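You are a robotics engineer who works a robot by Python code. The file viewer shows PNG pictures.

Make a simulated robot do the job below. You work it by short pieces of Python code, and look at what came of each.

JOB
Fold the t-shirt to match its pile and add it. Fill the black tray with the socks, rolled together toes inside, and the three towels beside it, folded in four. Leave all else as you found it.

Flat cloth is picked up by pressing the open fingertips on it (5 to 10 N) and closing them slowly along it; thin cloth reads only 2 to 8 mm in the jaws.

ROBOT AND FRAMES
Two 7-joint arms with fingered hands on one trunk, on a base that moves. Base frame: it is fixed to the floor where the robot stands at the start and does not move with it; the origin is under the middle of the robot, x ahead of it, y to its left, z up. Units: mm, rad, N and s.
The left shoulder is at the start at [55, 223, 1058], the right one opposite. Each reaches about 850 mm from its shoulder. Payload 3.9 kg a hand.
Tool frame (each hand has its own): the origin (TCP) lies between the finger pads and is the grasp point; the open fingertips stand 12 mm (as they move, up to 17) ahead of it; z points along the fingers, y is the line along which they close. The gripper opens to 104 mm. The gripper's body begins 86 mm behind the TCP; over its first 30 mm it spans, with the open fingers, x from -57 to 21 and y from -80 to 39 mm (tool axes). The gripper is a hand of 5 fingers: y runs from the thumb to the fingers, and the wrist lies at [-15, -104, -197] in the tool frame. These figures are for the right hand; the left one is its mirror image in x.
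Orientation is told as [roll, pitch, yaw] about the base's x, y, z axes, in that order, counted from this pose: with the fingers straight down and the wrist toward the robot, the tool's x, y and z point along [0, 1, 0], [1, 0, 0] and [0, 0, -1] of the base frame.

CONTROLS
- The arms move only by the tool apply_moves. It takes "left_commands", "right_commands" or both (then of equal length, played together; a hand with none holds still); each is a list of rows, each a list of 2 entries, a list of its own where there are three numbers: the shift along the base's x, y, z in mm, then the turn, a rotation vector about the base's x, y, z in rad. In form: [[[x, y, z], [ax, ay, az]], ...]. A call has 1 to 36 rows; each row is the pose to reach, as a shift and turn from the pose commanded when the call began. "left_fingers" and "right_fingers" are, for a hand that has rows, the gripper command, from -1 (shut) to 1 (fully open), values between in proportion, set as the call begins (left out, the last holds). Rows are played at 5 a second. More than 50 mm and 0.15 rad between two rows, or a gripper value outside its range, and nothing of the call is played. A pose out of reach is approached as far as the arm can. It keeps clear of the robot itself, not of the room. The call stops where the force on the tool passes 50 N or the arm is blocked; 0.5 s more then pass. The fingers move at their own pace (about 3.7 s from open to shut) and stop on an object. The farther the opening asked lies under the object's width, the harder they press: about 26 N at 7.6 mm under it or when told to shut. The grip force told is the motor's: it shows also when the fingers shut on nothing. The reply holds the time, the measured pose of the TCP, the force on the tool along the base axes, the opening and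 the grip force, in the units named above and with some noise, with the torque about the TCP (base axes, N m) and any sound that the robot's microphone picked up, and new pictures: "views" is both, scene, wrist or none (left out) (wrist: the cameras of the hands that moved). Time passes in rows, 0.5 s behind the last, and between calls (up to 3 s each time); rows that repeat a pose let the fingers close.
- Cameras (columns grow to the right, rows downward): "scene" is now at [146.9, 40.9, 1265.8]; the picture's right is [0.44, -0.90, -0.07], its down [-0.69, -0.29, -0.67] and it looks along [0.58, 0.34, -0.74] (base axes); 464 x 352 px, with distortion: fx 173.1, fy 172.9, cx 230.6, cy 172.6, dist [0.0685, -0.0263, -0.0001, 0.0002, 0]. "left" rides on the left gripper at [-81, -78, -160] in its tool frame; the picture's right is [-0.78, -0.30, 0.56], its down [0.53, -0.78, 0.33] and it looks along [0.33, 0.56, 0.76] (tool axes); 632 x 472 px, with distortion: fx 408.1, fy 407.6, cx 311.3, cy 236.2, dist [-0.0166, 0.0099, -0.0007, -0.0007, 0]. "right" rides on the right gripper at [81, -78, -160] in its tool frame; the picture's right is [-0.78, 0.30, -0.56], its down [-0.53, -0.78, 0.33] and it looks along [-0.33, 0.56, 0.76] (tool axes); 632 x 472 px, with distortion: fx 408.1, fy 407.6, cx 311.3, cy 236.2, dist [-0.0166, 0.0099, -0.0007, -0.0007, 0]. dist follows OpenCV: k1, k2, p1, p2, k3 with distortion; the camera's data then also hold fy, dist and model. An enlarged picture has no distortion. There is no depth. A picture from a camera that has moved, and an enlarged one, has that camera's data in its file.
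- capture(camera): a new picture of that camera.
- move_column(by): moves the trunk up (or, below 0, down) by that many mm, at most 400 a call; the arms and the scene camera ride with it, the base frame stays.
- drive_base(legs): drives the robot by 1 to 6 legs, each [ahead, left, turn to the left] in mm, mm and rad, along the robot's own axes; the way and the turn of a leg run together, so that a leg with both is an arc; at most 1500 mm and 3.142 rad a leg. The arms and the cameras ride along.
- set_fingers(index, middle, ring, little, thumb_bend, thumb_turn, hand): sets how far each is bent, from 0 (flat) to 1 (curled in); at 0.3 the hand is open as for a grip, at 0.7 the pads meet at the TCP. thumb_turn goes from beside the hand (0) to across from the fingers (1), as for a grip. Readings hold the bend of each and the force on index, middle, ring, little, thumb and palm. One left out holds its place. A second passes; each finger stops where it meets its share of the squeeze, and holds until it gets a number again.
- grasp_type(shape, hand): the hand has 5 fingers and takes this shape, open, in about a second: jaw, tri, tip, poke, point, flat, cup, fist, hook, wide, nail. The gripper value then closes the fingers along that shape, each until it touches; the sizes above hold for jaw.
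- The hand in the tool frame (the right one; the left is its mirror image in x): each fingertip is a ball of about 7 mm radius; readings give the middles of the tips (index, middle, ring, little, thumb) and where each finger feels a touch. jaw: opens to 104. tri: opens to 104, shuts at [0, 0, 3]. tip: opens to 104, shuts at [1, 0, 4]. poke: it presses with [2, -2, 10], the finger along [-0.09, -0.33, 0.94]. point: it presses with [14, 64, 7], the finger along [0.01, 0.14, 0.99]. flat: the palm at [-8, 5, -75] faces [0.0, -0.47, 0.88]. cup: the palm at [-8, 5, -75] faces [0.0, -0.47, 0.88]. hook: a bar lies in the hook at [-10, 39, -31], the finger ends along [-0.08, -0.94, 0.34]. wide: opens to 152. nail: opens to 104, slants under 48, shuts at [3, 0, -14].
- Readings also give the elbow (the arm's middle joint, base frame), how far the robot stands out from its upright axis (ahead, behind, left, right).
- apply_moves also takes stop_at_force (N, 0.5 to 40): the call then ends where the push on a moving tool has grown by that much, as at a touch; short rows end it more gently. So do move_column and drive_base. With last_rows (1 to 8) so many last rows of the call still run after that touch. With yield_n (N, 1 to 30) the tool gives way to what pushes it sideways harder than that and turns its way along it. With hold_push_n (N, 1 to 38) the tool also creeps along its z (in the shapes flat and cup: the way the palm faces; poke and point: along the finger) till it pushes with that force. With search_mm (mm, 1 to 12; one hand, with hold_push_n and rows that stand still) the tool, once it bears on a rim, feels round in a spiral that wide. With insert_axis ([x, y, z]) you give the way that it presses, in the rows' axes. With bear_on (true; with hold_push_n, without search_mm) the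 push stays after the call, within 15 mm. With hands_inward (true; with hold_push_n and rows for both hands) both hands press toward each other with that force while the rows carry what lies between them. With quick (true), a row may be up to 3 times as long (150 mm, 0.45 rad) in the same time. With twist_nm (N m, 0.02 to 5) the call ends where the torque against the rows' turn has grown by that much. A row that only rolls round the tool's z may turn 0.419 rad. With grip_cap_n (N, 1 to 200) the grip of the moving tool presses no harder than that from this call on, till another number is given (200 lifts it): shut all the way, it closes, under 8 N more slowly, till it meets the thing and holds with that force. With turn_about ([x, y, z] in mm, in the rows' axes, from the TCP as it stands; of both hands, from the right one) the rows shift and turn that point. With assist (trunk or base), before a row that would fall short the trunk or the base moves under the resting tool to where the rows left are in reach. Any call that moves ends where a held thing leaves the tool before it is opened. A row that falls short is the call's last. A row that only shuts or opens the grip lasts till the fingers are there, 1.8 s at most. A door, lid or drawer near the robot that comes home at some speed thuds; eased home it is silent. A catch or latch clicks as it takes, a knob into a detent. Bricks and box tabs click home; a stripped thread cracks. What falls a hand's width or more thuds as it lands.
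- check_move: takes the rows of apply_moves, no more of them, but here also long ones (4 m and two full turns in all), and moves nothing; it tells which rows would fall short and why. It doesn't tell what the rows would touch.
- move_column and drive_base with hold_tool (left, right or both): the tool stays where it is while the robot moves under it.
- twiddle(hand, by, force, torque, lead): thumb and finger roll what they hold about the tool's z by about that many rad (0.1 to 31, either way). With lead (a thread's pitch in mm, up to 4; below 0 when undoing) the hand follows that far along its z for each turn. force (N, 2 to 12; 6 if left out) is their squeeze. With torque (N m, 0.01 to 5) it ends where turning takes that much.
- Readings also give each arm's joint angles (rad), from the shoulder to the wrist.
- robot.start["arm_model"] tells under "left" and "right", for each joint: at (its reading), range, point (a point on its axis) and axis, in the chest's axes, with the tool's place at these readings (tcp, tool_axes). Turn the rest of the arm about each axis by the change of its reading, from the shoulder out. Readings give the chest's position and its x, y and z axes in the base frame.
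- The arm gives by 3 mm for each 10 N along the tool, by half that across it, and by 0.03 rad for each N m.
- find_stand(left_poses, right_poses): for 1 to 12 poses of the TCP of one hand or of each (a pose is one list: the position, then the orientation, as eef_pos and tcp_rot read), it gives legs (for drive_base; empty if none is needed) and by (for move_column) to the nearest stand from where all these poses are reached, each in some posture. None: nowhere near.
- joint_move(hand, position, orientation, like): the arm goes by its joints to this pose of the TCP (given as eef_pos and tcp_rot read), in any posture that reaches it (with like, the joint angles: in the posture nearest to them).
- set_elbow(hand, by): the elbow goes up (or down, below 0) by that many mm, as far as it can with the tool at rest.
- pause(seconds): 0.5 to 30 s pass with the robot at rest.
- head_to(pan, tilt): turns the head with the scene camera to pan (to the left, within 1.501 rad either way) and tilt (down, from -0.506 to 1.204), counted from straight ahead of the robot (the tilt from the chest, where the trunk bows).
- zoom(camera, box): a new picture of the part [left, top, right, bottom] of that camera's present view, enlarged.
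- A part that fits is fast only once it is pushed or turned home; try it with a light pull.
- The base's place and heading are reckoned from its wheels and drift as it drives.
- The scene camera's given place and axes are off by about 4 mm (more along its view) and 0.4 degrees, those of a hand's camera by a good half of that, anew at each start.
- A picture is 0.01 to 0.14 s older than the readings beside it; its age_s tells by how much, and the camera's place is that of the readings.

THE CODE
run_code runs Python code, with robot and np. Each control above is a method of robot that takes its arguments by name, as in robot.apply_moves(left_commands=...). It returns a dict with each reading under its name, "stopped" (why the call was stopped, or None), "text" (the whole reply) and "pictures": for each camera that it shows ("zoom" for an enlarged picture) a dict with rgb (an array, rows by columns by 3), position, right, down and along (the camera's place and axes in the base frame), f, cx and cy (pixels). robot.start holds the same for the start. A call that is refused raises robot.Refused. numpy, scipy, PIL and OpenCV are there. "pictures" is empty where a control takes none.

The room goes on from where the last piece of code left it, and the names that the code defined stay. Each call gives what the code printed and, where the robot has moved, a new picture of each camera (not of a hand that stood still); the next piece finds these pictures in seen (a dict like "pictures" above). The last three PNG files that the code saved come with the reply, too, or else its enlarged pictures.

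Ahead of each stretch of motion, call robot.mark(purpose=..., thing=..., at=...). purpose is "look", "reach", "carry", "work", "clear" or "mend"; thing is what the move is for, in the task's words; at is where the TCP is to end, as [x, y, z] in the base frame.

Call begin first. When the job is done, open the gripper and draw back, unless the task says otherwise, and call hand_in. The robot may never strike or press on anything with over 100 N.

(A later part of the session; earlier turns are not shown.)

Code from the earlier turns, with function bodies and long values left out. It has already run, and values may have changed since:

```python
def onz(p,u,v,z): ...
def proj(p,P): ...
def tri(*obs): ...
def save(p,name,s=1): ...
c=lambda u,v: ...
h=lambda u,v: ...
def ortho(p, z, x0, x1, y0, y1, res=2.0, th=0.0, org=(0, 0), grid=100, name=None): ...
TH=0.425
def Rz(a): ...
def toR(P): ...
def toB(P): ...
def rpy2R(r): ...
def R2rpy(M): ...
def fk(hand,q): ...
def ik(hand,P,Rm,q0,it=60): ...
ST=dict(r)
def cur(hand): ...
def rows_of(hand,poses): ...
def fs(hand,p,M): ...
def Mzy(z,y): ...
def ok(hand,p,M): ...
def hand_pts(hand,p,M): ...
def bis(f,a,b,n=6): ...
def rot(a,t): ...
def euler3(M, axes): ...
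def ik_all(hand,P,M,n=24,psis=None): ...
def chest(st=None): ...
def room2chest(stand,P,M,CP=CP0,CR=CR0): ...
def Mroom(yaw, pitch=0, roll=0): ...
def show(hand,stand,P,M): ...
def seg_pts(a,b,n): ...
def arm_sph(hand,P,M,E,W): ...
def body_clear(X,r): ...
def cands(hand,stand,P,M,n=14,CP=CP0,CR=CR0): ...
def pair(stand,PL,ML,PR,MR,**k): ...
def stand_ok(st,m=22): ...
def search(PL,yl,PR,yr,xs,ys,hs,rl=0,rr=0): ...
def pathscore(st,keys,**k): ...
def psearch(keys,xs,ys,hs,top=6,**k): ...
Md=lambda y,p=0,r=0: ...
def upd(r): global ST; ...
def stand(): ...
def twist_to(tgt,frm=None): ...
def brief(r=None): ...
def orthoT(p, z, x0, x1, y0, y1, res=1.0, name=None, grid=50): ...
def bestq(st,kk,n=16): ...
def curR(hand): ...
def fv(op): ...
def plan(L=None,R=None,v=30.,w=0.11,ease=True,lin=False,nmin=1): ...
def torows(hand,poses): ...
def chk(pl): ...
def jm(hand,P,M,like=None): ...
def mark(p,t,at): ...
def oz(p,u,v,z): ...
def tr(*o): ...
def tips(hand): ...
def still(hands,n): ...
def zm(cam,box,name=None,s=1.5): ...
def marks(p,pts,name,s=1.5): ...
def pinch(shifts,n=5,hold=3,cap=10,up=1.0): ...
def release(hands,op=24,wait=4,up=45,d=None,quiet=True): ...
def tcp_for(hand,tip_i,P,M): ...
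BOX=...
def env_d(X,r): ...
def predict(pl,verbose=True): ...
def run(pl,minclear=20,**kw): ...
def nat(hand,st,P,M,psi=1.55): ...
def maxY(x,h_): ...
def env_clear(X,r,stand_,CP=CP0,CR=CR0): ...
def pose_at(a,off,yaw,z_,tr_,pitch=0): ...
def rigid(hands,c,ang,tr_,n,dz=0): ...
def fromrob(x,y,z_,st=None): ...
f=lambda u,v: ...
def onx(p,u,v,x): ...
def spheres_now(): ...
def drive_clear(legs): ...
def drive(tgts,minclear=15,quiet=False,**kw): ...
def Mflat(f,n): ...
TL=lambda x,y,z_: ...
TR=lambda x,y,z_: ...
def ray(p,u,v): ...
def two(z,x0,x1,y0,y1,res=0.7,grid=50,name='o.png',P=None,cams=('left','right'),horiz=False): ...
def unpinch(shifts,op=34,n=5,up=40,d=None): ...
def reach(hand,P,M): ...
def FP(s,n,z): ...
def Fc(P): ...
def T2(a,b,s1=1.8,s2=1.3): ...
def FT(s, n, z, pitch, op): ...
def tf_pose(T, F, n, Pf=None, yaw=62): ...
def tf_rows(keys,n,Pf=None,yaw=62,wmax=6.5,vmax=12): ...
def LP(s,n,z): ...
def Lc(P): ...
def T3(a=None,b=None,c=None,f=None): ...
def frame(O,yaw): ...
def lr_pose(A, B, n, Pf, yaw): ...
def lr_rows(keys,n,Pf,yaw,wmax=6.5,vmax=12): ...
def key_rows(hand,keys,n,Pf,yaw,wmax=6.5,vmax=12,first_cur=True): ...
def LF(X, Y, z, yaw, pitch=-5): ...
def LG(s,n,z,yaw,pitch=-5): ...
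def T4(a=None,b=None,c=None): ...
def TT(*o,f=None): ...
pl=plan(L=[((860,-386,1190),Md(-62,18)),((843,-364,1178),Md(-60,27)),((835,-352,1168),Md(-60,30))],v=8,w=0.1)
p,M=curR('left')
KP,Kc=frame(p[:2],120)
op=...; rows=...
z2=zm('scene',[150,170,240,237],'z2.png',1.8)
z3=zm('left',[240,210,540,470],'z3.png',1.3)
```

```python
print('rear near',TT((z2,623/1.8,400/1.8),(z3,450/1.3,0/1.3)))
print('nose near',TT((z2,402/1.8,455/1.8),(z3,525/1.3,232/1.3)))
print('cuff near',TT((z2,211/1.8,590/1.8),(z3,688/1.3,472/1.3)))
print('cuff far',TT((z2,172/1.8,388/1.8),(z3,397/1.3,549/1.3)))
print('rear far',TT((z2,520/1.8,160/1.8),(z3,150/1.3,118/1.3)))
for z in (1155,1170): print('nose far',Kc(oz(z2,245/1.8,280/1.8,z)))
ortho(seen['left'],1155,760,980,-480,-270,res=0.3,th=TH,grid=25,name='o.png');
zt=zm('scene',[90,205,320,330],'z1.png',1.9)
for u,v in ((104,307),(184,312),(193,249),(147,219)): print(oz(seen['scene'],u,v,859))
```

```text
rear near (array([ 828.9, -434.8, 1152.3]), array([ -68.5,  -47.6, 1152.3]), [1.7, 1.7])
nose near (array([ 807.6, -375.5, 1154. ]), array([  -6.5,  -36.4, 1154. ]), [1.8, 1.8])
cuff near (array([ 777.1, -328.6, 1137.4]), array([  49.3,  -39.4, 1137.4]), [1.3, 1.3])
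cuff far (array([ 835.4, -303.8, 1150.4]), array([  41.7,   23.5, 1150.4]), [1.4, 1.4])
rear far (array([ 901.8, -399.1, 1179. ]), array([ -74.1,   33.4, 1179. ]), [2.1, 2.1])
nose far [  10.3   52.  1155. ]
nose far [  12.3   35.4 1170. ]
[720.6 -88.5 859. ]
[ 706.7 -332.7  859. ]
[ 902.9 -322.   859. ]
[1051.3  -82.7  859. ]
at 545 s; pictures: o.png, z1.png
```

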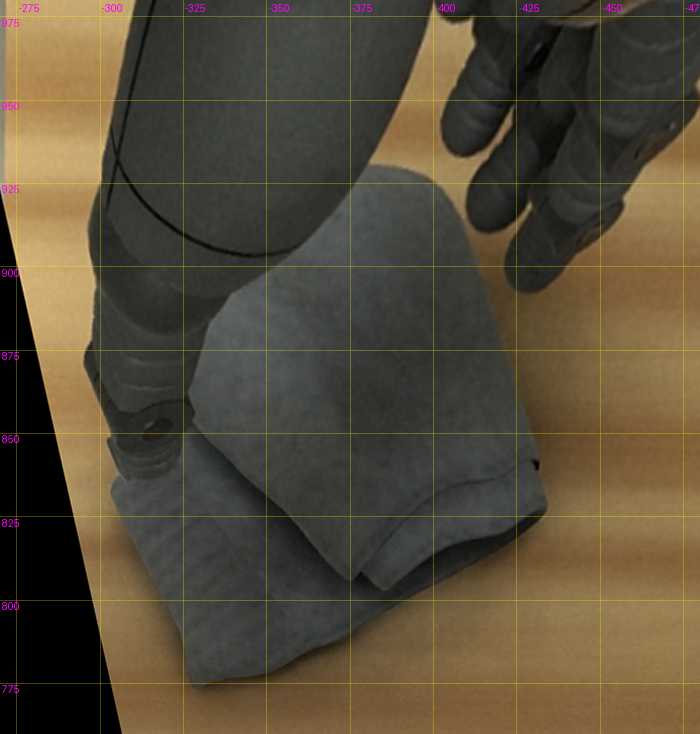

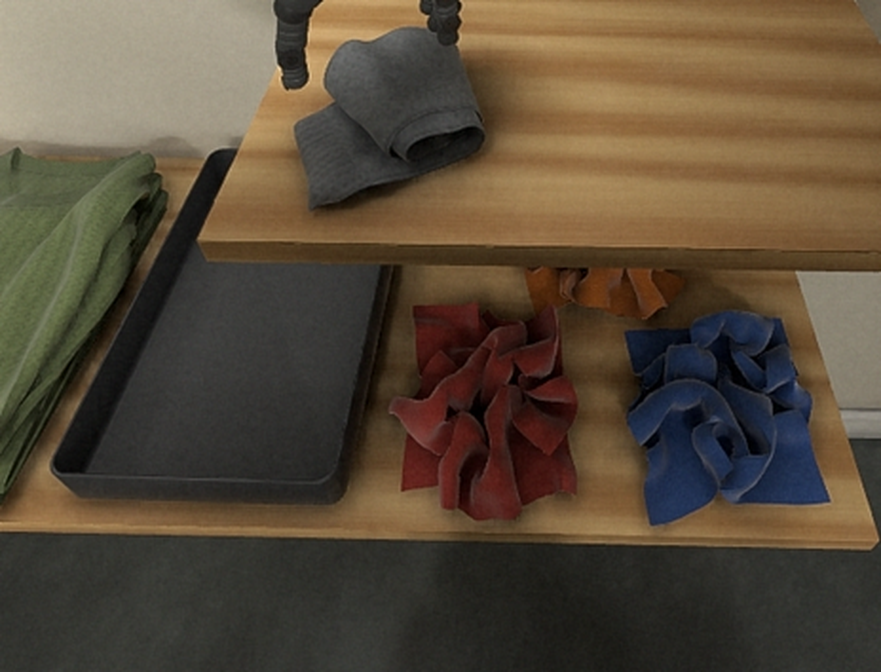

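```python
mark('reach','rolled socks',KP(-58,-2,1153))
rows,op=key_rows('left',[((0,0),(1,1)),((-88,1192),(-18,1204)),((-84,1166),(-33,1183)),((-83,1142),(-35,1159))],[0,-2,-4,-4],KP,118,vmax=10)
r=run({'left':rows},lf=op,quiet=True)
r=run(still(['left'],3),hold_push_n=3,force=True,quiet=True)
print([Kc(t) for t in tips('left')])
t=[Kc(t) for t in tips('left')];zt_=t[4][2]
rows,op=key_rows('left',[((-83,1141),(-35,zt_)),((-66,1141),(-34,zt_-3)),((-50,1143),(-33,zt_-7))],-4,KP,118)
r=run({'left':rows},lf=0,hold=3,grip_cap_n=14,force=True)
print([Kc(t) for t in tips('left')])
mark('carry','rolled socks to the black tray',(1010,-160,880))
r=run(plan(L=[(KP(-28,-4,1182),Md(-60,-12)),(KP(5,-4,1228),Md(-56,2)),(KP(40,-4,1250),Md(-50,8))],v=14))
z2=zm('scene',[120,130,230,235],'z2.png',1.8)
z3=zm('left',[240,200,540,460],'z3.png',1.3)
```

```text
[array([ -84.3,  -12.5, 1141.8]), array([ -84.6,    6.2, 1142.3]), array([ -86.2,   23.2, 1145.9]), array([ -93.1,   37.1, 1155.6]), array([ -35.6,   -1.9, 1160.2])]
["left joints allow a turn about the tool's z of: [1.396, -2.618]", 'stops so far: 2, the hardest at 82 N']
L [ 853.2 -390.3 1151.4] ypr [-62. -31.  -0.] F [0.9 0.5 2.1] open 0.0 grip 14.0 ff [0.0, 0.0, 0.1, 0.1, 0.1, 0.0] q [ 1.91  0.45 -1.73  1.63  1.87 -1.44  0.07] elb [ 730. -124. 1378.]
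R [ 880.1 -772.  1254.2] ypr [70.  8. -0.] F [-0.   0.2 -0.2] open 43.3 grip 0.0 ff [0.0, 0.1, 0.0, 0.1, 0.1, 0.0] q [ 1.55  1.14 -1.03  1.56  2.08 -1.5  -0.68] elb [ 599. -986. 1287.]
stand 436 -474 0.3 chest z 1279.4 t 551.7
[array([ -43.4,  -11.5, 1145.2]), array([ -42.9,    6.7, 1145.3]), array([ -41.8,   22.7, 1150.3]), array([ -51.4,   39.1, 1161.8]), array([ -25.7,   -3.2, 1157.5])]
["left joints allow a turn about the tool's z of: [3.142, -3.142]", 'stops so far: 2, the hardest at 82 N']
L [ 812.4 -318.9 1249.1] ypr [-50.   8.   0.] F [ 0.4  0.4 -0.1] open 0.0 grip 13.7 ff [0.0, 0.0, 0.0, 0.0, 0.0, 0.0] q [ 1.98  1.13 -1.5   2.15  1.8  -1.07  0.23] elb [ 586.   39. 1344.]
R [ 880.  -771.4 1254.3] ypr [70.  8. -0.] F [-0.   0.1 -0.2] open 43.3 grip 0.1 ff [0.1, 0.0, 0.0, 0.1, 0.1, 0.0] q [ 1.55  1.14 -1.03  1.56  2.08 -1.5  -0.68] elb [ 599. -985. 1287.]
stand 436 -474 0.3 chest z 1278.9 t 555.6
at 556 s; pictures: scene, left, z2.png, z3.png
```

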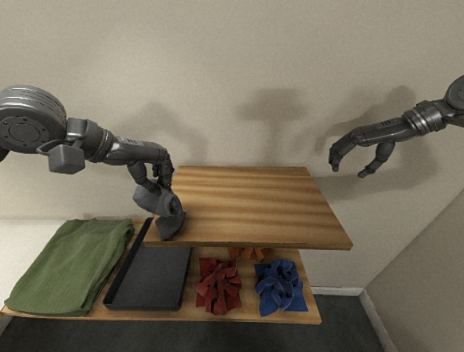

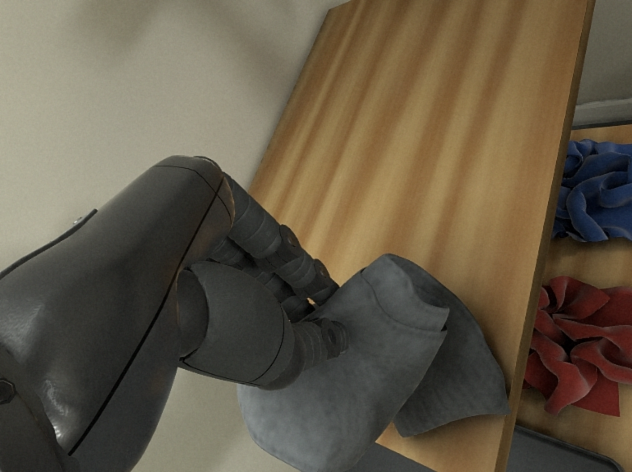

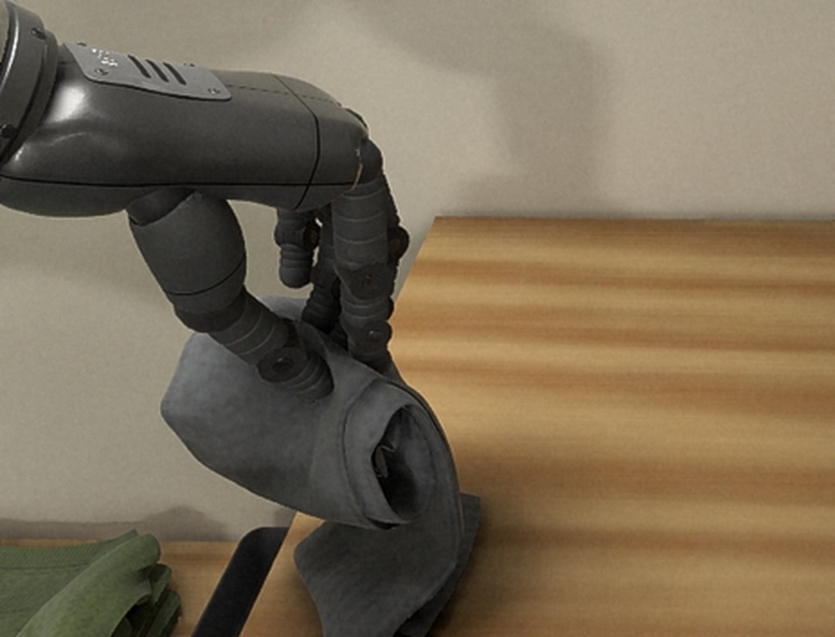

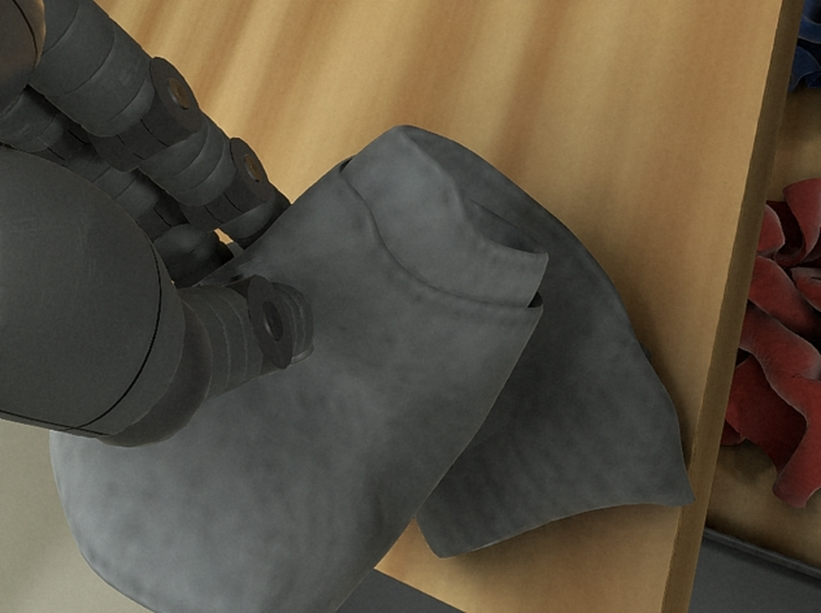

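```python
pl=plan(L=[((815,-285,1278),Md(-45,8)),((850,-165,1275),Md(-28,10)),((905,-145,1180),Md(-22,12)),((945,-150,1030),Md(-20,14)),((958,-156,950),Md(-14,14))],v=26)
print(chk(pl)[:1]);predict(pl)
r=run(pl)
z2=zm('scene',[100,170,230,290],'z2.png',1.8)
```

```text
['every row is in reach']
pred left {'upper': (28, 21), 'bracket': (45, 21)} elbow end [ 581.   43. 1236.] q [ 1.28  1.17 -1.73  1.76  0.61 -0.44  0.96]
["left joints allow a turn about the tool's z of: [0.175, -2.793]", 'stops so far: 2, the hardest at 82 N']
L [ 958.4 -156.1  949.9] ypr [-14.  14.  -0.] F [ 0.5  0.2 -0.1] open 0.0 grip 13.8 ff [0.1, 0.0, 0.0, 0.1, 0.1, 0.0] q [ 1.26  1.17 -1.7   1.76  0.6  -0.44  0.96] elb [ 579.   45. 1233.]
R [ 880.2 -770.9 1254.4] ypr [70.  8. -0.] F [-0.  -0.1 -0.5] open 43.3 grip 0.0 ff [0.0, 0.0, 0.1, 0.0, 0.0, 0.0] q [ 1.55  1.14 -1.03  1.56  2.08 -1.5  -0.68] elb [ 599. -985. 1287.]
stand 436 -474 0.3 chest z 1279.4 t 560.9
at 562 s; pictures: scene, left, z2.png
```

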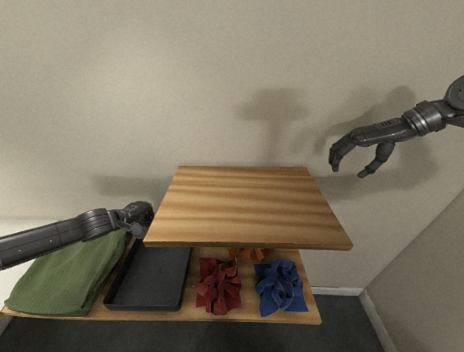

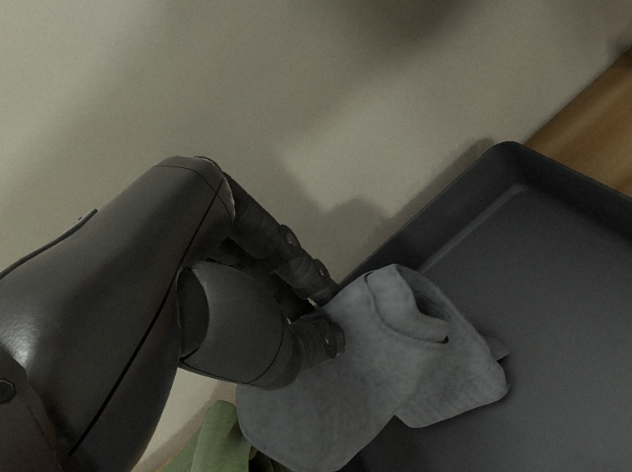

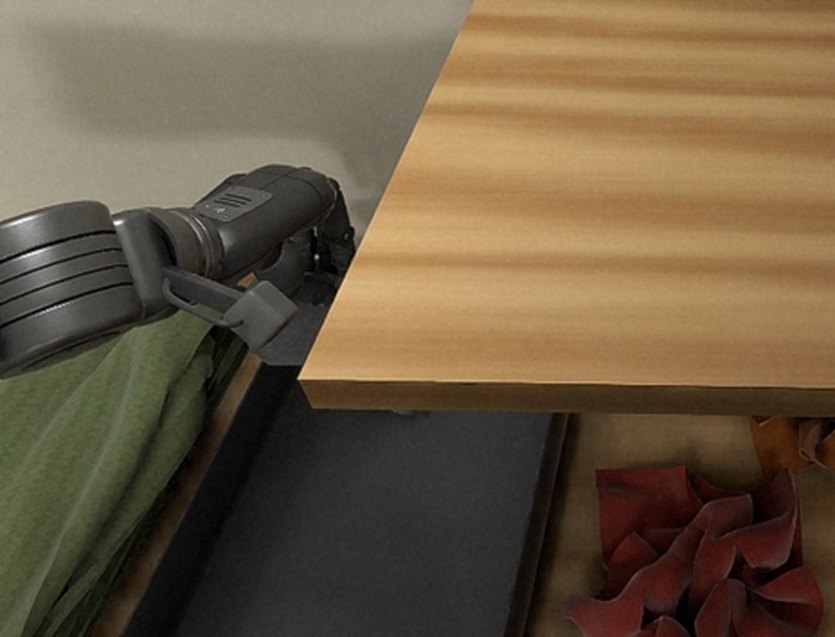

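```python
pL=seen['left']
print('rim',[oz(pL,u,v,859) for u,v in ((505,142),(430,205),(345,280),(630,193))])
print('floor',[oz(pL,u,v,808) for u,v in ((518,186),(430,260),(630,250))])
for z in (815,835,855): print(z,oz(pL,505,395,z),oz(pL,408,426,z),oz(pL,510,352,z))
for z in (900,920,940): print('roll',z,oz(pL,290,472,z),oz(pL,238,410,z),oz(pL,447,340,z))
```

```text
rim [array([1046. , -308.1,  859. ]), array([1050.5, -239.8,  859. ]), array([1052.9, -153.2,  859. ]), array([ 954.7, -312.5,  859. ])]
floor [array([1049.5, -303.5,  808. ]), array([1053.1, -212.4,  808. ]), array([ 954.5, -303.8,  808. ])]
815 [ 931.9 -186.7  815. ] [ 954.6 -123.6  815. ] [ 949.8 -206.9  815. ]
835 [ 924.2 -188.   835. ] [ 945.2 -129.6  835. ] [ 940.8 -206.7  835. ]
855 [ 916.5 -189.3  855. ] [ 935.9 -135.5  855. ] [ 931.8 -206.6  855. ]
roll 900 [935.1 -80.2 900. ] [990.9 -56.3 900. ] [ 935.  -188.3  900. ]
roll 920 [923.6 -93.6 920. ] [973.4 -72.2 920. ] [ 923.5 -190.1  920. ]
roll 940 [ 912. -107.  940.] [955.8 -88.2 940. ] [ 911.9 -191.8  940. ]
at 562 s; pictures: none, as the robot has not moved
```

```python
pl=plan(L=[((966,-168,922),Md(-10,14)),((996,-173,894),Md(-6,14)),((1020,-174,872),Md(-4,16))],v=10)
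print(chk(pl)[:1]);predict(pl)
r=run(pl,stop_at_force=6)
z3=zm('left',[240,200,540,460],'z3.png',1.3)
```

```text
['every row is in reach']
pred left {'upper': (25, 1), 'bracket': (-2, 11)} elbow end [ 632.   -9. 1165.] q [ 1.02  0.89 -1.54  1.44  0.26 -0.5   1.29]
{'left': {'upper': (25, 1), 'bracket': (-2, 11)}}
Traceback (most recent call last):
  File "code194", line 3, in <module>
    r=run(pl,stop_at_force=6)
  File "code56", line 31, in run
    if any(bad.values()): print(res); raise RuntimeError('too close')
                                      ^^^^^^^^^^^^^^^^^^^^^^^^^^^^^^^
RuntimeError: too close
at 565 s; pictures: scene
```

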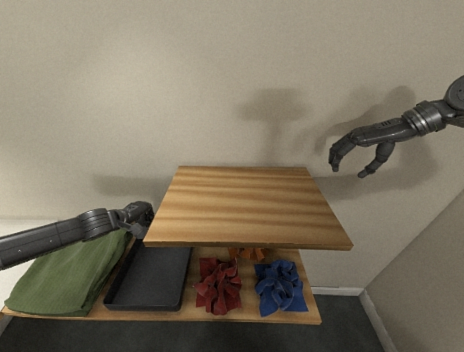

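```python
pl=plan(L=[((966,-163,922),Md(-14,14)),((994,-169,894),Md(-15,14)),((1016,-172,872),Md(-16,16))],v=10)
print(chk(pl)[:1]);predict(pl)
r=run(pl,stop_at_force=6,minclear=12)
z3=zm('left',[240,200,540,460],'z3.png',1.3)
```

```text
['every row is in reach']
pred left {'upper': (30, 0), 'bracket': (26, 7)} elbow end [ 633.   -2. 1182.] q [ 1.1   0.92 -1.66  1.37  0.48 -0.24  1.02]
["left joints allow a turn about the tool's z of: [1.571, -2.793]", 'stops so far: 2, the hardest at 82 N']
L [1016.3 -172.2  872.4] ypr [-16.  16.   0.] F [ 0.2  0.4 -0.1] open 0.0 grip 13.8 ff [0.1, 0.1, 0.0, 0.0, 0.0, 0.0] q [ 1.12  0.92 -1.67  1.39  0.47 -0.26  1.03] elb [ 633.   -0. 1184.]
R [ 880.2 -771.2 1254.4] ypr [70.  8. -0.] F [-0.1  0.  -0.3] open 43.3 grip 0.1 ff [0.0, 0.1, 0.1, 0.0, 0.0, 0.0] q [ 1.55  1.14 -1.03  1.56  2.08 -1.5  -0.68] elb [ 599. -986. 1287.]
stand 436 -474 0.3 chest z 1279.2 t 569.2
at 569 s; pictures: scene, left, z3.png
```

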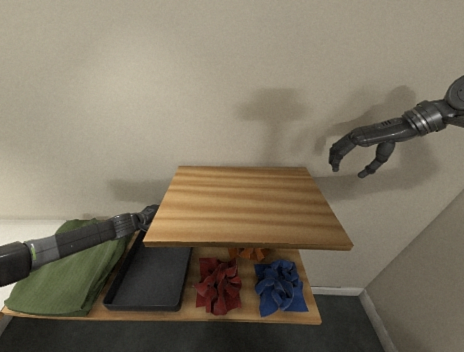

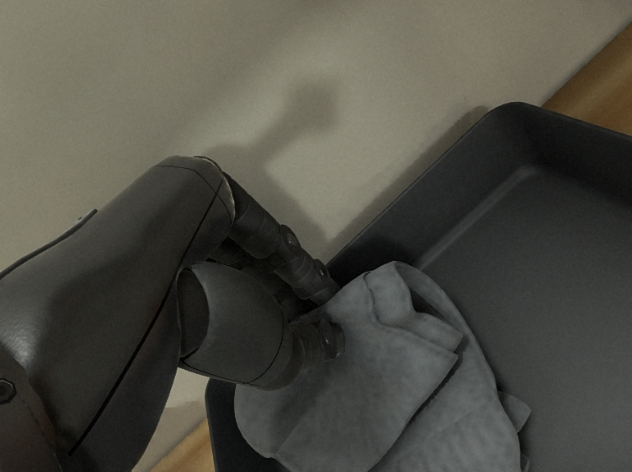

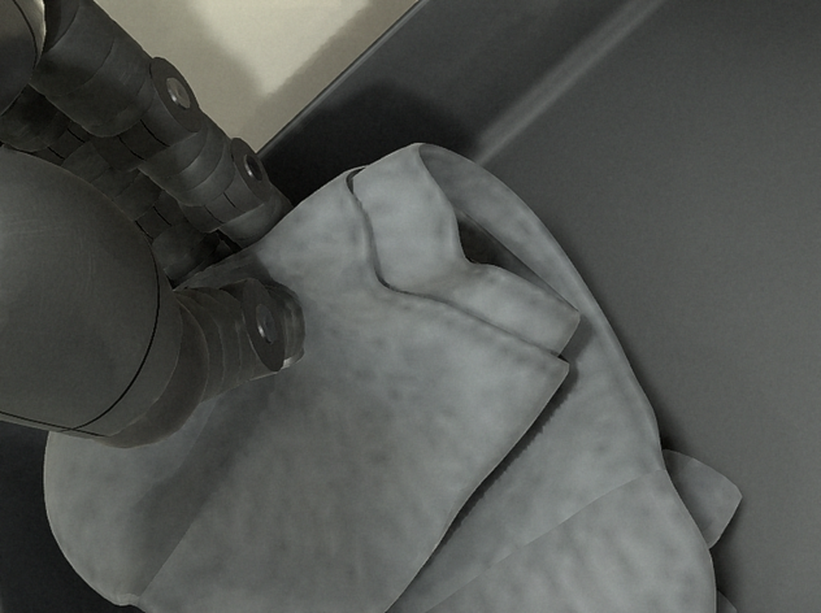

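```python
mark('work','roll the socks onto the cuffs in the tray',(950,-164,852))
pl=plan(L=[((994,-170,880),Md(-16,20)),((968,-167,873),Md(-16,26)),((950,-164,853),Md(-16,30))],v=9)
print(chk(pl)[:1]);predict(pl)
r=run(pl,minclear=12)
z3=zm('left',[240,180,560,460],'z3.png',1.3)
```

```text
['every row is in reach']
pred left {'tray': (47, 10), 'bracket': (27, 0)} elbow end [ 513.    6. 1090.] q [ 0.28  0.95 -0.78  1.56 -0.33 -0.15  1.32]
["left joints allow a turn about the tool's z of: [4.887, -4.887]", 'stops so far: 2, the hardest at 82 N']
L [ 949.  -164.   853.3] ypr [-16.  30.   0.] F [0.4 0.  1.2] open 0.0 grip 14.0 ff [0.0, 0.1, 0.0, 0.1, 0.1, 0.0] q [ 0.28  0.95 -0.77  1.57 -0.32 -0.16  1.3 ] elb [ 512.    9. 1089.]
R [ 879.7 -771.1 1254.5] ypr [70.  8. -0.] F [ 0.1  0.  -0.3] open 43.3 grip 0.0 ff [0.0, 0.1, 0.0, 0.0, 0.0, 0.0] q [ 1.55  1.14 -1.03  1.56  2.08 -1.5  -0.68] elb [ 599. -985. 1287.]
stand 436 -474 0.3 chest z 1279.2 t 572.0
at 572 s; pictures: scene, left, z3.png
```

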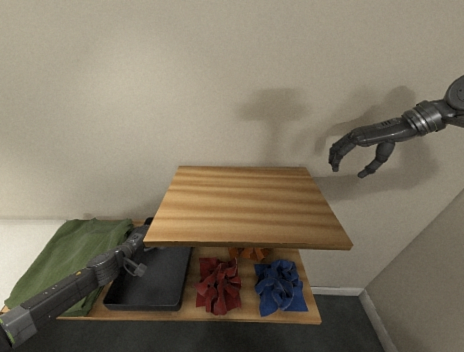

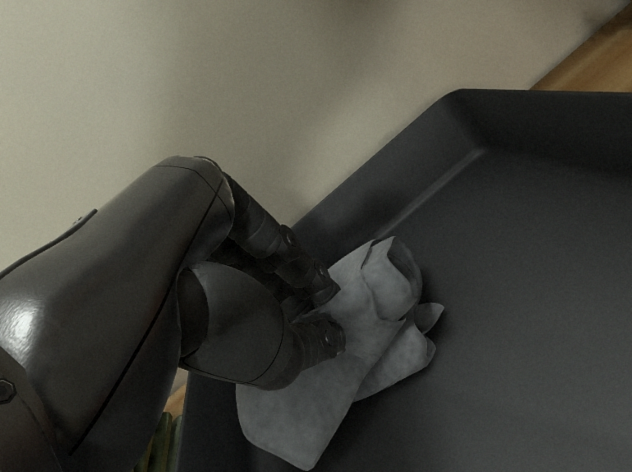

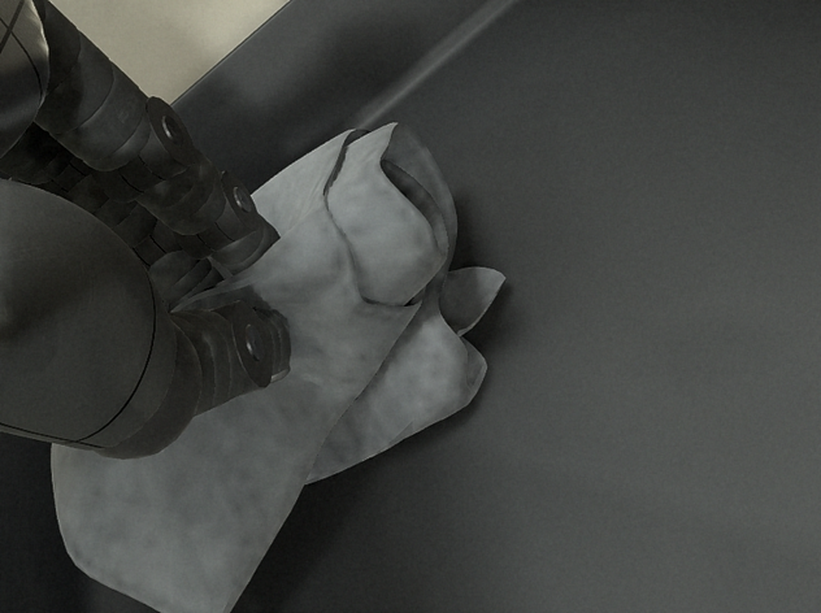

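```python
import inspect
brief()
print(tips('left'))
pL=robot.capture(camera='left')['pictures']['left'];save(pL,'l.png',1.5)
pS=robot.capture(camera='scene')['pictures']['scene'];save(pS,'s.png',2)
uv=proj(pS,toB(np.array([[900,-190,830.]])));print(uv)
u,v=uv[0];z=zm('scene',[int(u-60),int(v-50),int(u+60),int(v+45)],'z.png',1.5)
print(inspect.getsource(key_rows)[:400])
```

```text
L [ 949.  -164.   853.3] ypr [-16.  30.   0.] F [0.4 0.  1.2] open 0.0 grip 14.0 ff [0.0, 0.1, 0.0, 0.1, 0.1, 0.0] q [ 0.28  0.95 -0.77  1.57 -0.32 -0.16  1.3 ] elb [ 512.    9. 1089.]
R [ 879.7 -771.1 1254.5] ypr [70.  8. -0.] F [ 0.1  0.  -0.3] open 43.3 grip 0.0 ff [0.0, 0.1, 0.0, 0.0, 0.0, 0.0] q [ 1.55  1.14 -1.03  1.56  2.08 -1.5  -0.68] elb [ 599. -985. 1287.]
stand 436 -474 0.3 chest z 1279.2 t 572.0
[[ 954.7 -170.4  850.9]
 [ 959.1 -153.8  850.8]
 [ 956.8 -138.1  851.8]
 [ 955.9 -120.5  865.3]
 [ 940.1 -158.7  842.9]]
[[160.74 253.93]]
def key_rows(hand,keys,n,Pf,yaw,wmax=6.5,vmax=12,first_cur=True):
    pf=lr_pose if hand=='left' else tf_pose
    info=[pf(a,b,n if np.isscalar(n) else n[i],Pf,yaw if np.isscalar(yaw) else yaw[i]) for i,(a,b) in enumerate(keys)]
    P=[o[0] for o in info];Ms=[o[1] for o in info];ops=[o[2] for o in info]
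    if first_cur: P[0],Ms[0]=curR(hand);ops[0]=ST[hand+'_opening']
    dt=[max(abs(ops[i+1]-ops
at 572 s; pictures: l.png, s.png, z.png
```

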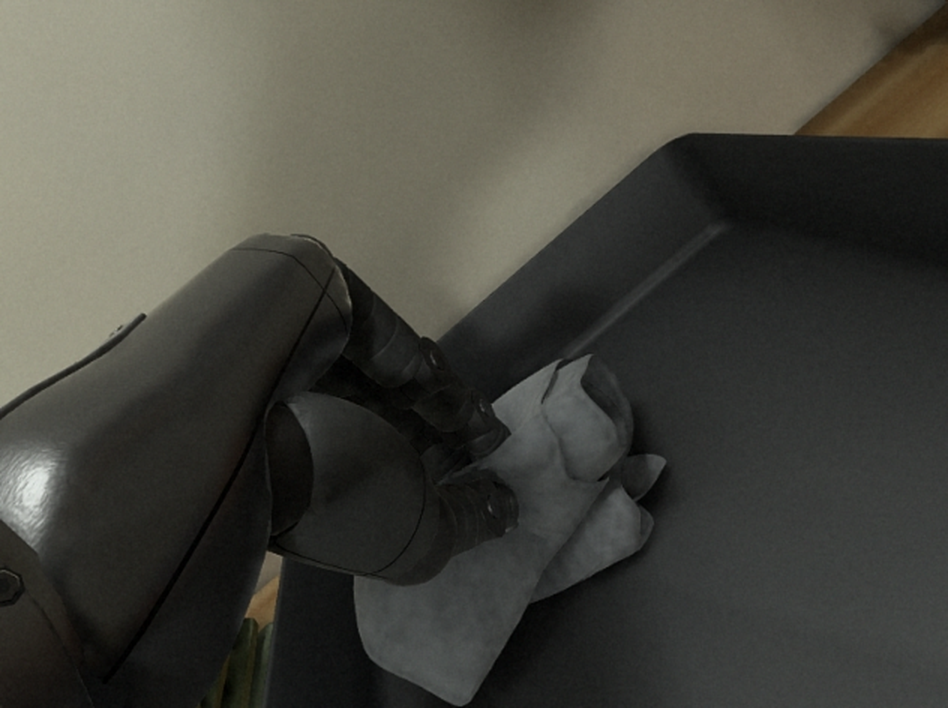

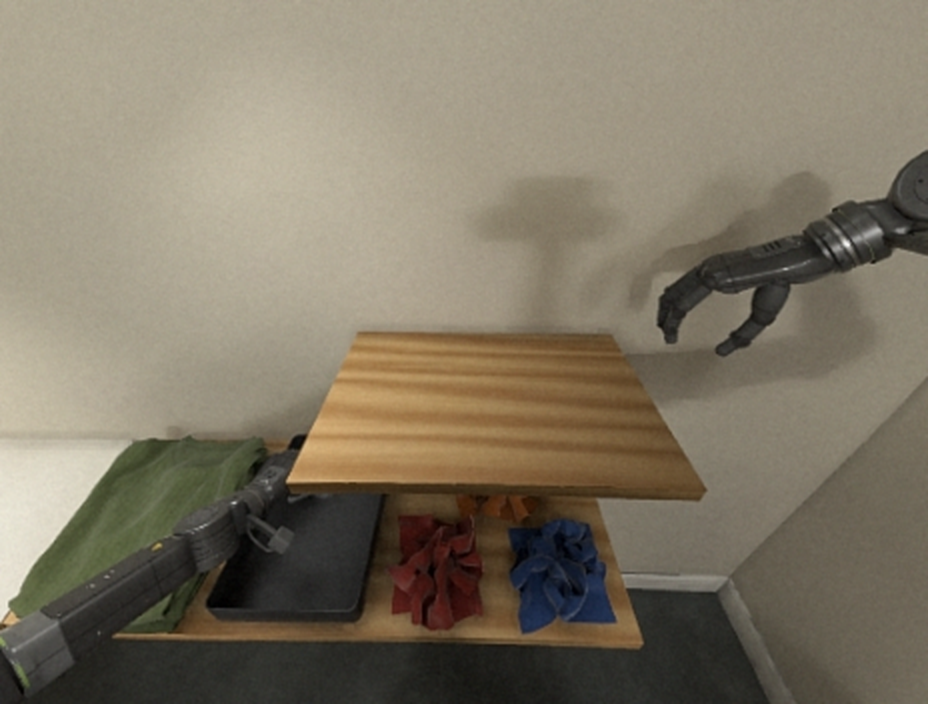

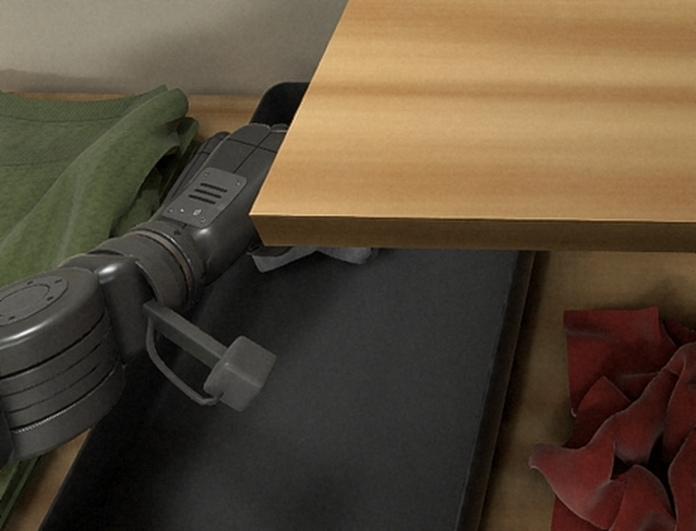

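```python
p,M=curR('left');KP,Kc=frame(p[:2],164)
T=tips('left');print([Kc(t) for t in T],Kc(p))
z=850
rows,op=key_rows('left',[((-9,z+1),(6,z-7)),((-10,z+2),(15,z-5)),((-12,z+5),(25,z+3)),((-24,z+24),(27,z+29)),((-18,z+62),(35,z+62))],0,KP,164)
print(len(rows),op,[ (r[0].round(),) for r in rows])
pl={'left':rows};print(chk(pl));predict(pl)
```

```text
[array([ -7.2,  -4.6, 850.9]), array([ -6.9,  12.6, 850.8]), array([ -0.4,  27. , 851.8]), array([  5.4,  43.7, 865.3]), array([ 10. ,   2.6, 842.9])] [  0.    0.  853.3]
10 38.4 [(array([ 948., -164.,  852.]),), (array([ 946., -163.,  852.]),), (array([ 944., -163.,  853.]),), (array([ 943., -162.,  857.]),), (array([ 944., -162.,  862.]),), (array([ 946., -163.,  871.]),), (array([ 948., -164.,  881.]),), (array([ 947., -163.,  892.]),), (array([ 945., -163.,  903.]),), (array([ 941., -162.,  916.]),)]
['every row is in reach']
pred left {'upper': (23, 9), 'bracket': (20, 6)} elbow end [ 619.   24. 1256.] q [ 1.48  1.05 -1.98  1.66  1.03 -0.51  0.68]
at 572 s; pictures: scene
```

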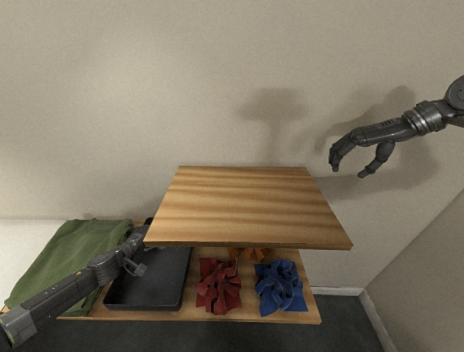

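```python
rows,op=key_rows('left',[((-9,z+1),(6,z-7)),((-10,z+2),(15,z-5)),((-12,z+5),(25,z+1)),((-24,z+26),(27,z+22)),((-10,z+58),(42,z+46)),((30,z+75),(80,z+58))],[0,0,0,2,12,20],KP,164,vmax=16)
pl={'left':rows};print(len(rows),op,chk(pl));predict(pl)
mark('clear','socks',rows[-1][0])
r=run(pl,lf=op,minclear=18)
pL=robot.capture(camera='left')['pictures']['left'];save(pL,'l.png',1.5)
```

```text
12 38.21098370604357 ['every row is in reach']
pred left {'upper': (56, 7), 'bracket': (33, 6)} elbow end [ 519.   62. 1221.] q [ 0.9   1.33 -1.48  1.85  0.13 -0.29  1.27]
["left joints allow a turn about the tool's z of: [0.175, -2.618]", 'stops so far: 2, the hardest at 82 N']
L [ 900.9 -129.3  920.5] ypr [-16.  19.   0.] F [0.5 0.1 0. ] open 37.7 grip 0.1 ff [0.1, 0.0, 0.1, 0.0, 0.0, 0.0] q [ 0.89  1.33 -1.47  1.86  0.13 -0.3   1.27] elb [ 518.   64. 1220.]
R [ 880.  -770.9 1254.4] ypr [70.  8. -0.] F [-0.2  0.1 -0.2] open 43.3 grip 0.0 ff [0.0, 0.1, 0.2, 0.1, 0.0, 0.1] q [ 1.55  1.14 -1.03  1.56  2.08 -1.5  -0.68] elb [ 599. -985. 1287.]
stand 436 -474 0.3 chest z 1279.3 t 575.0
at 575 s; pictures: scene, left, l.png
```

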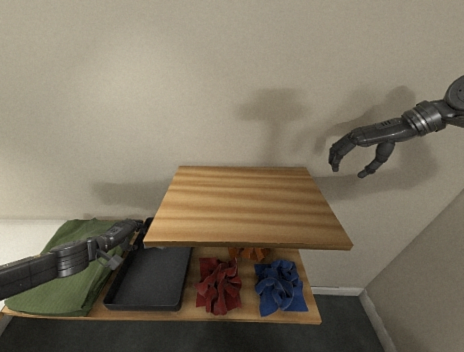

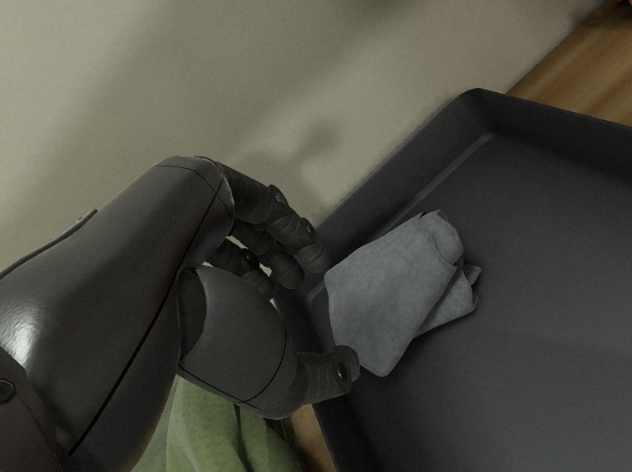

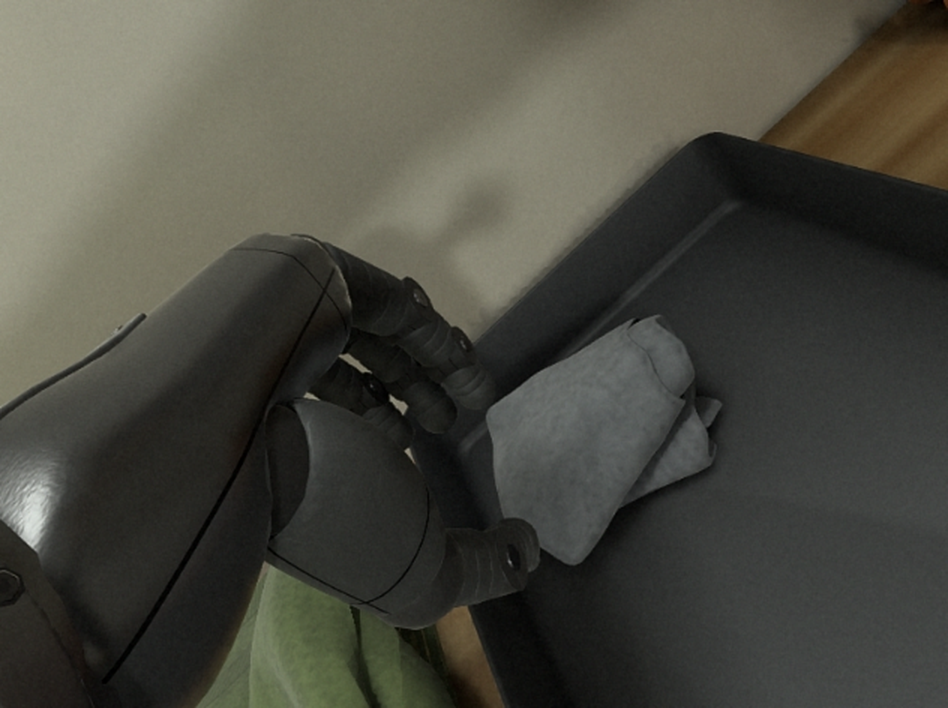

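```python
zL=zm('left',[290,170,520,400],'z.png',1.3)
a=ortho(pL,835,860,1080,-330,-50,res=0.5,th=TH,grid=20,name='o.png')
zS=zm('scene',[180,235,330,330],'z2.png',1.6)
```

```text
at 575 s; pictures: z.png, o.png, z2.png
```

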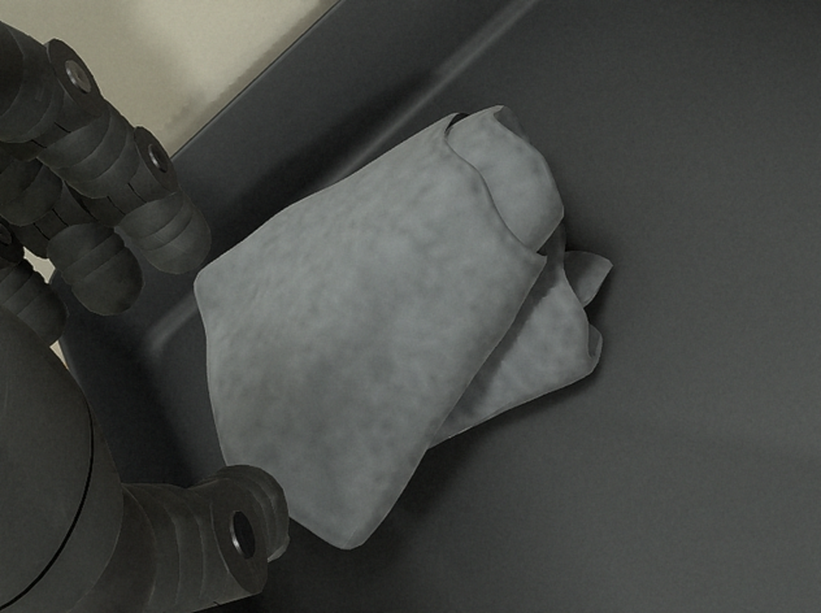

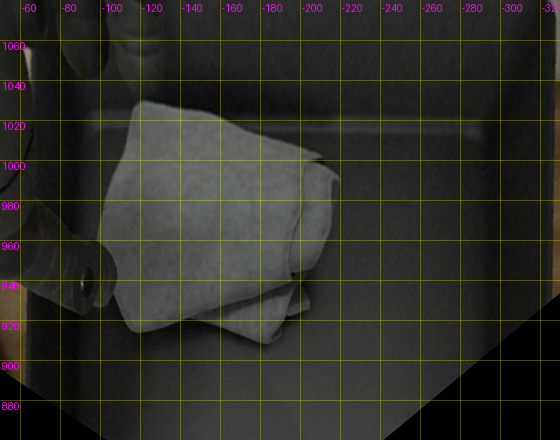

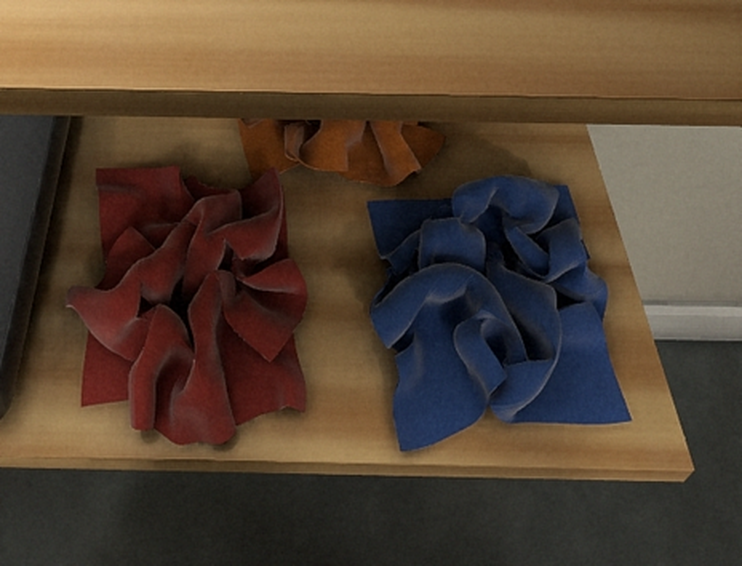

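```python
zA=zm('scene',[188,250,252,322],'za.png',1.8)
zB=zm('scene',[248,250,312,322],'zb.png',1.8)
a=ortho(zS,804,680,1000,-770,-310,res=0.5,th=TH,grid=20,name='o.png')
print(zA['rgb'].shape,zS['rgb'].shape)
```

```text
(354, 464, 3) (354, 464, 3)
at 575 s; pictures: za.png, zb.png, o.png
```

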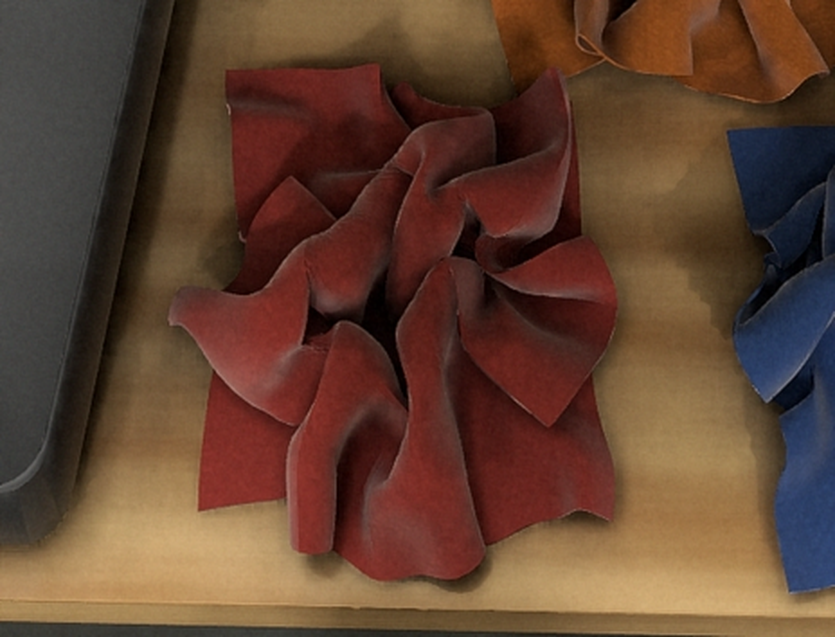

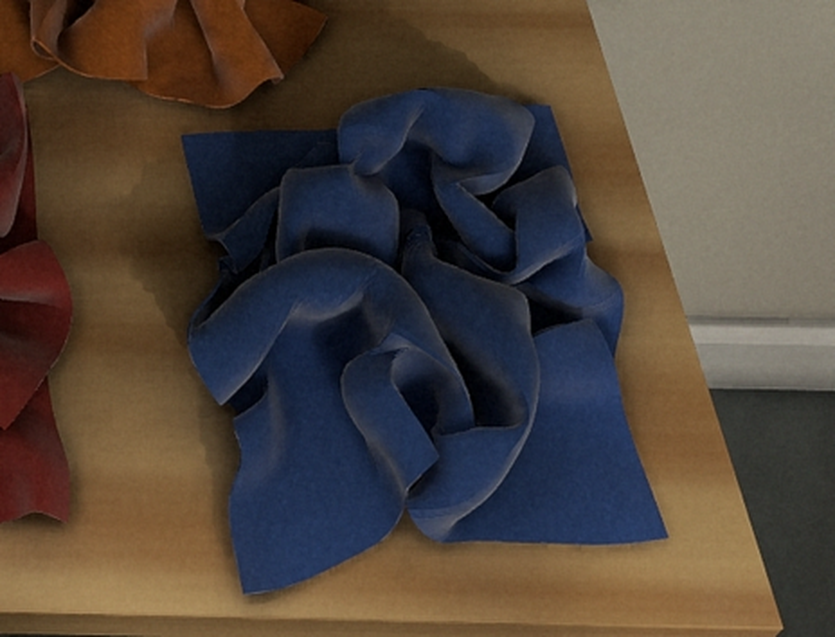

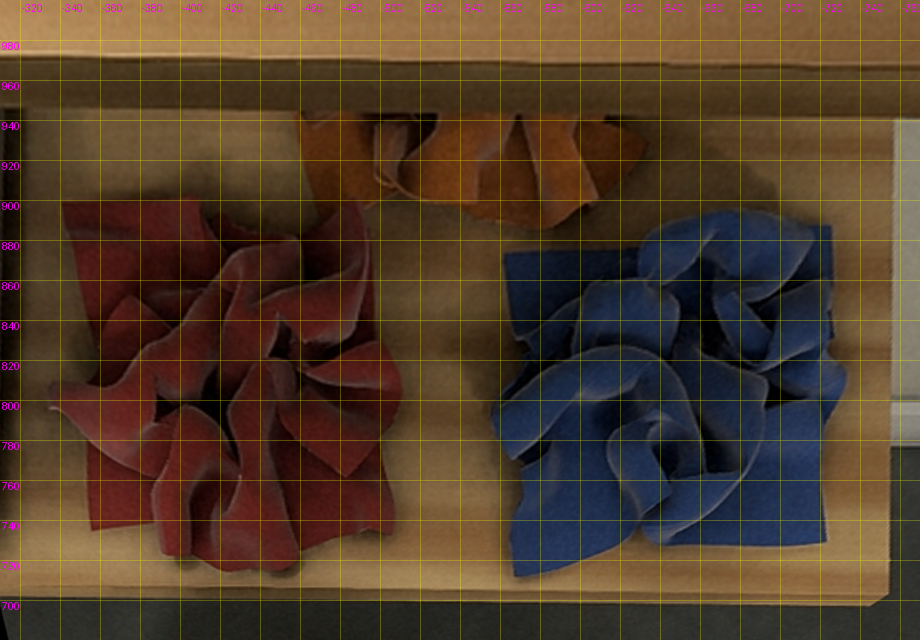

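```python
print(BOX)
print(oz(pS,727/2,580/2,80),oz(pS,790/2,700/2,80),oz(pS,720/2,592/2,0),oz(pS,768/2,700/2,0))
print({k:ST[k] for k in ST if 'stand' in k or 'trunk' in k or 'chest' in k})
```

```text
{'table': ([150, 287, 780], [1085, 1040, 801]), 'shelf': ([693, -745, 780], [1085, 287, 803]), 'pile': ([705, -45, 800], [1070, 260, 872]), 'tray': ([715, -320, 800], [1065, -70, 860]), 'upper': ([757, -757, 1103], [1085, -263, 1130]), 'blue': ([-900, 425, 780], [150, 1040, 803]), 'lshelf': ([-900, 780, 1090], [-125, 1040, 1180]), 'bracket': ([860, -312, 1010], [1085, -274, 1105]), 'bracket2': ([860, -725, 1010], [1085, -685, 1105])}
[ 1079.9 -1414.7    80. ] [  767.6 -1412.3    80. ] [ 1071.8 -1418.1    -0. ] [  783.5 -1397.5     0. ]
{'trunk travel left (down, up)': [-394.0, -2.0], 'stands out': [520.0, 300.0, 600.0, 580.0], 'chest position': [564.1, -263.6, 1279.3], 'chest axes': [[0.9091, 0.4167, -0.001], [-0.4167, 0.9091, 0.0], [0.0009, 0.0004, 1.0]]}
at 575 s; pictures: none, as the robot has not moved
```

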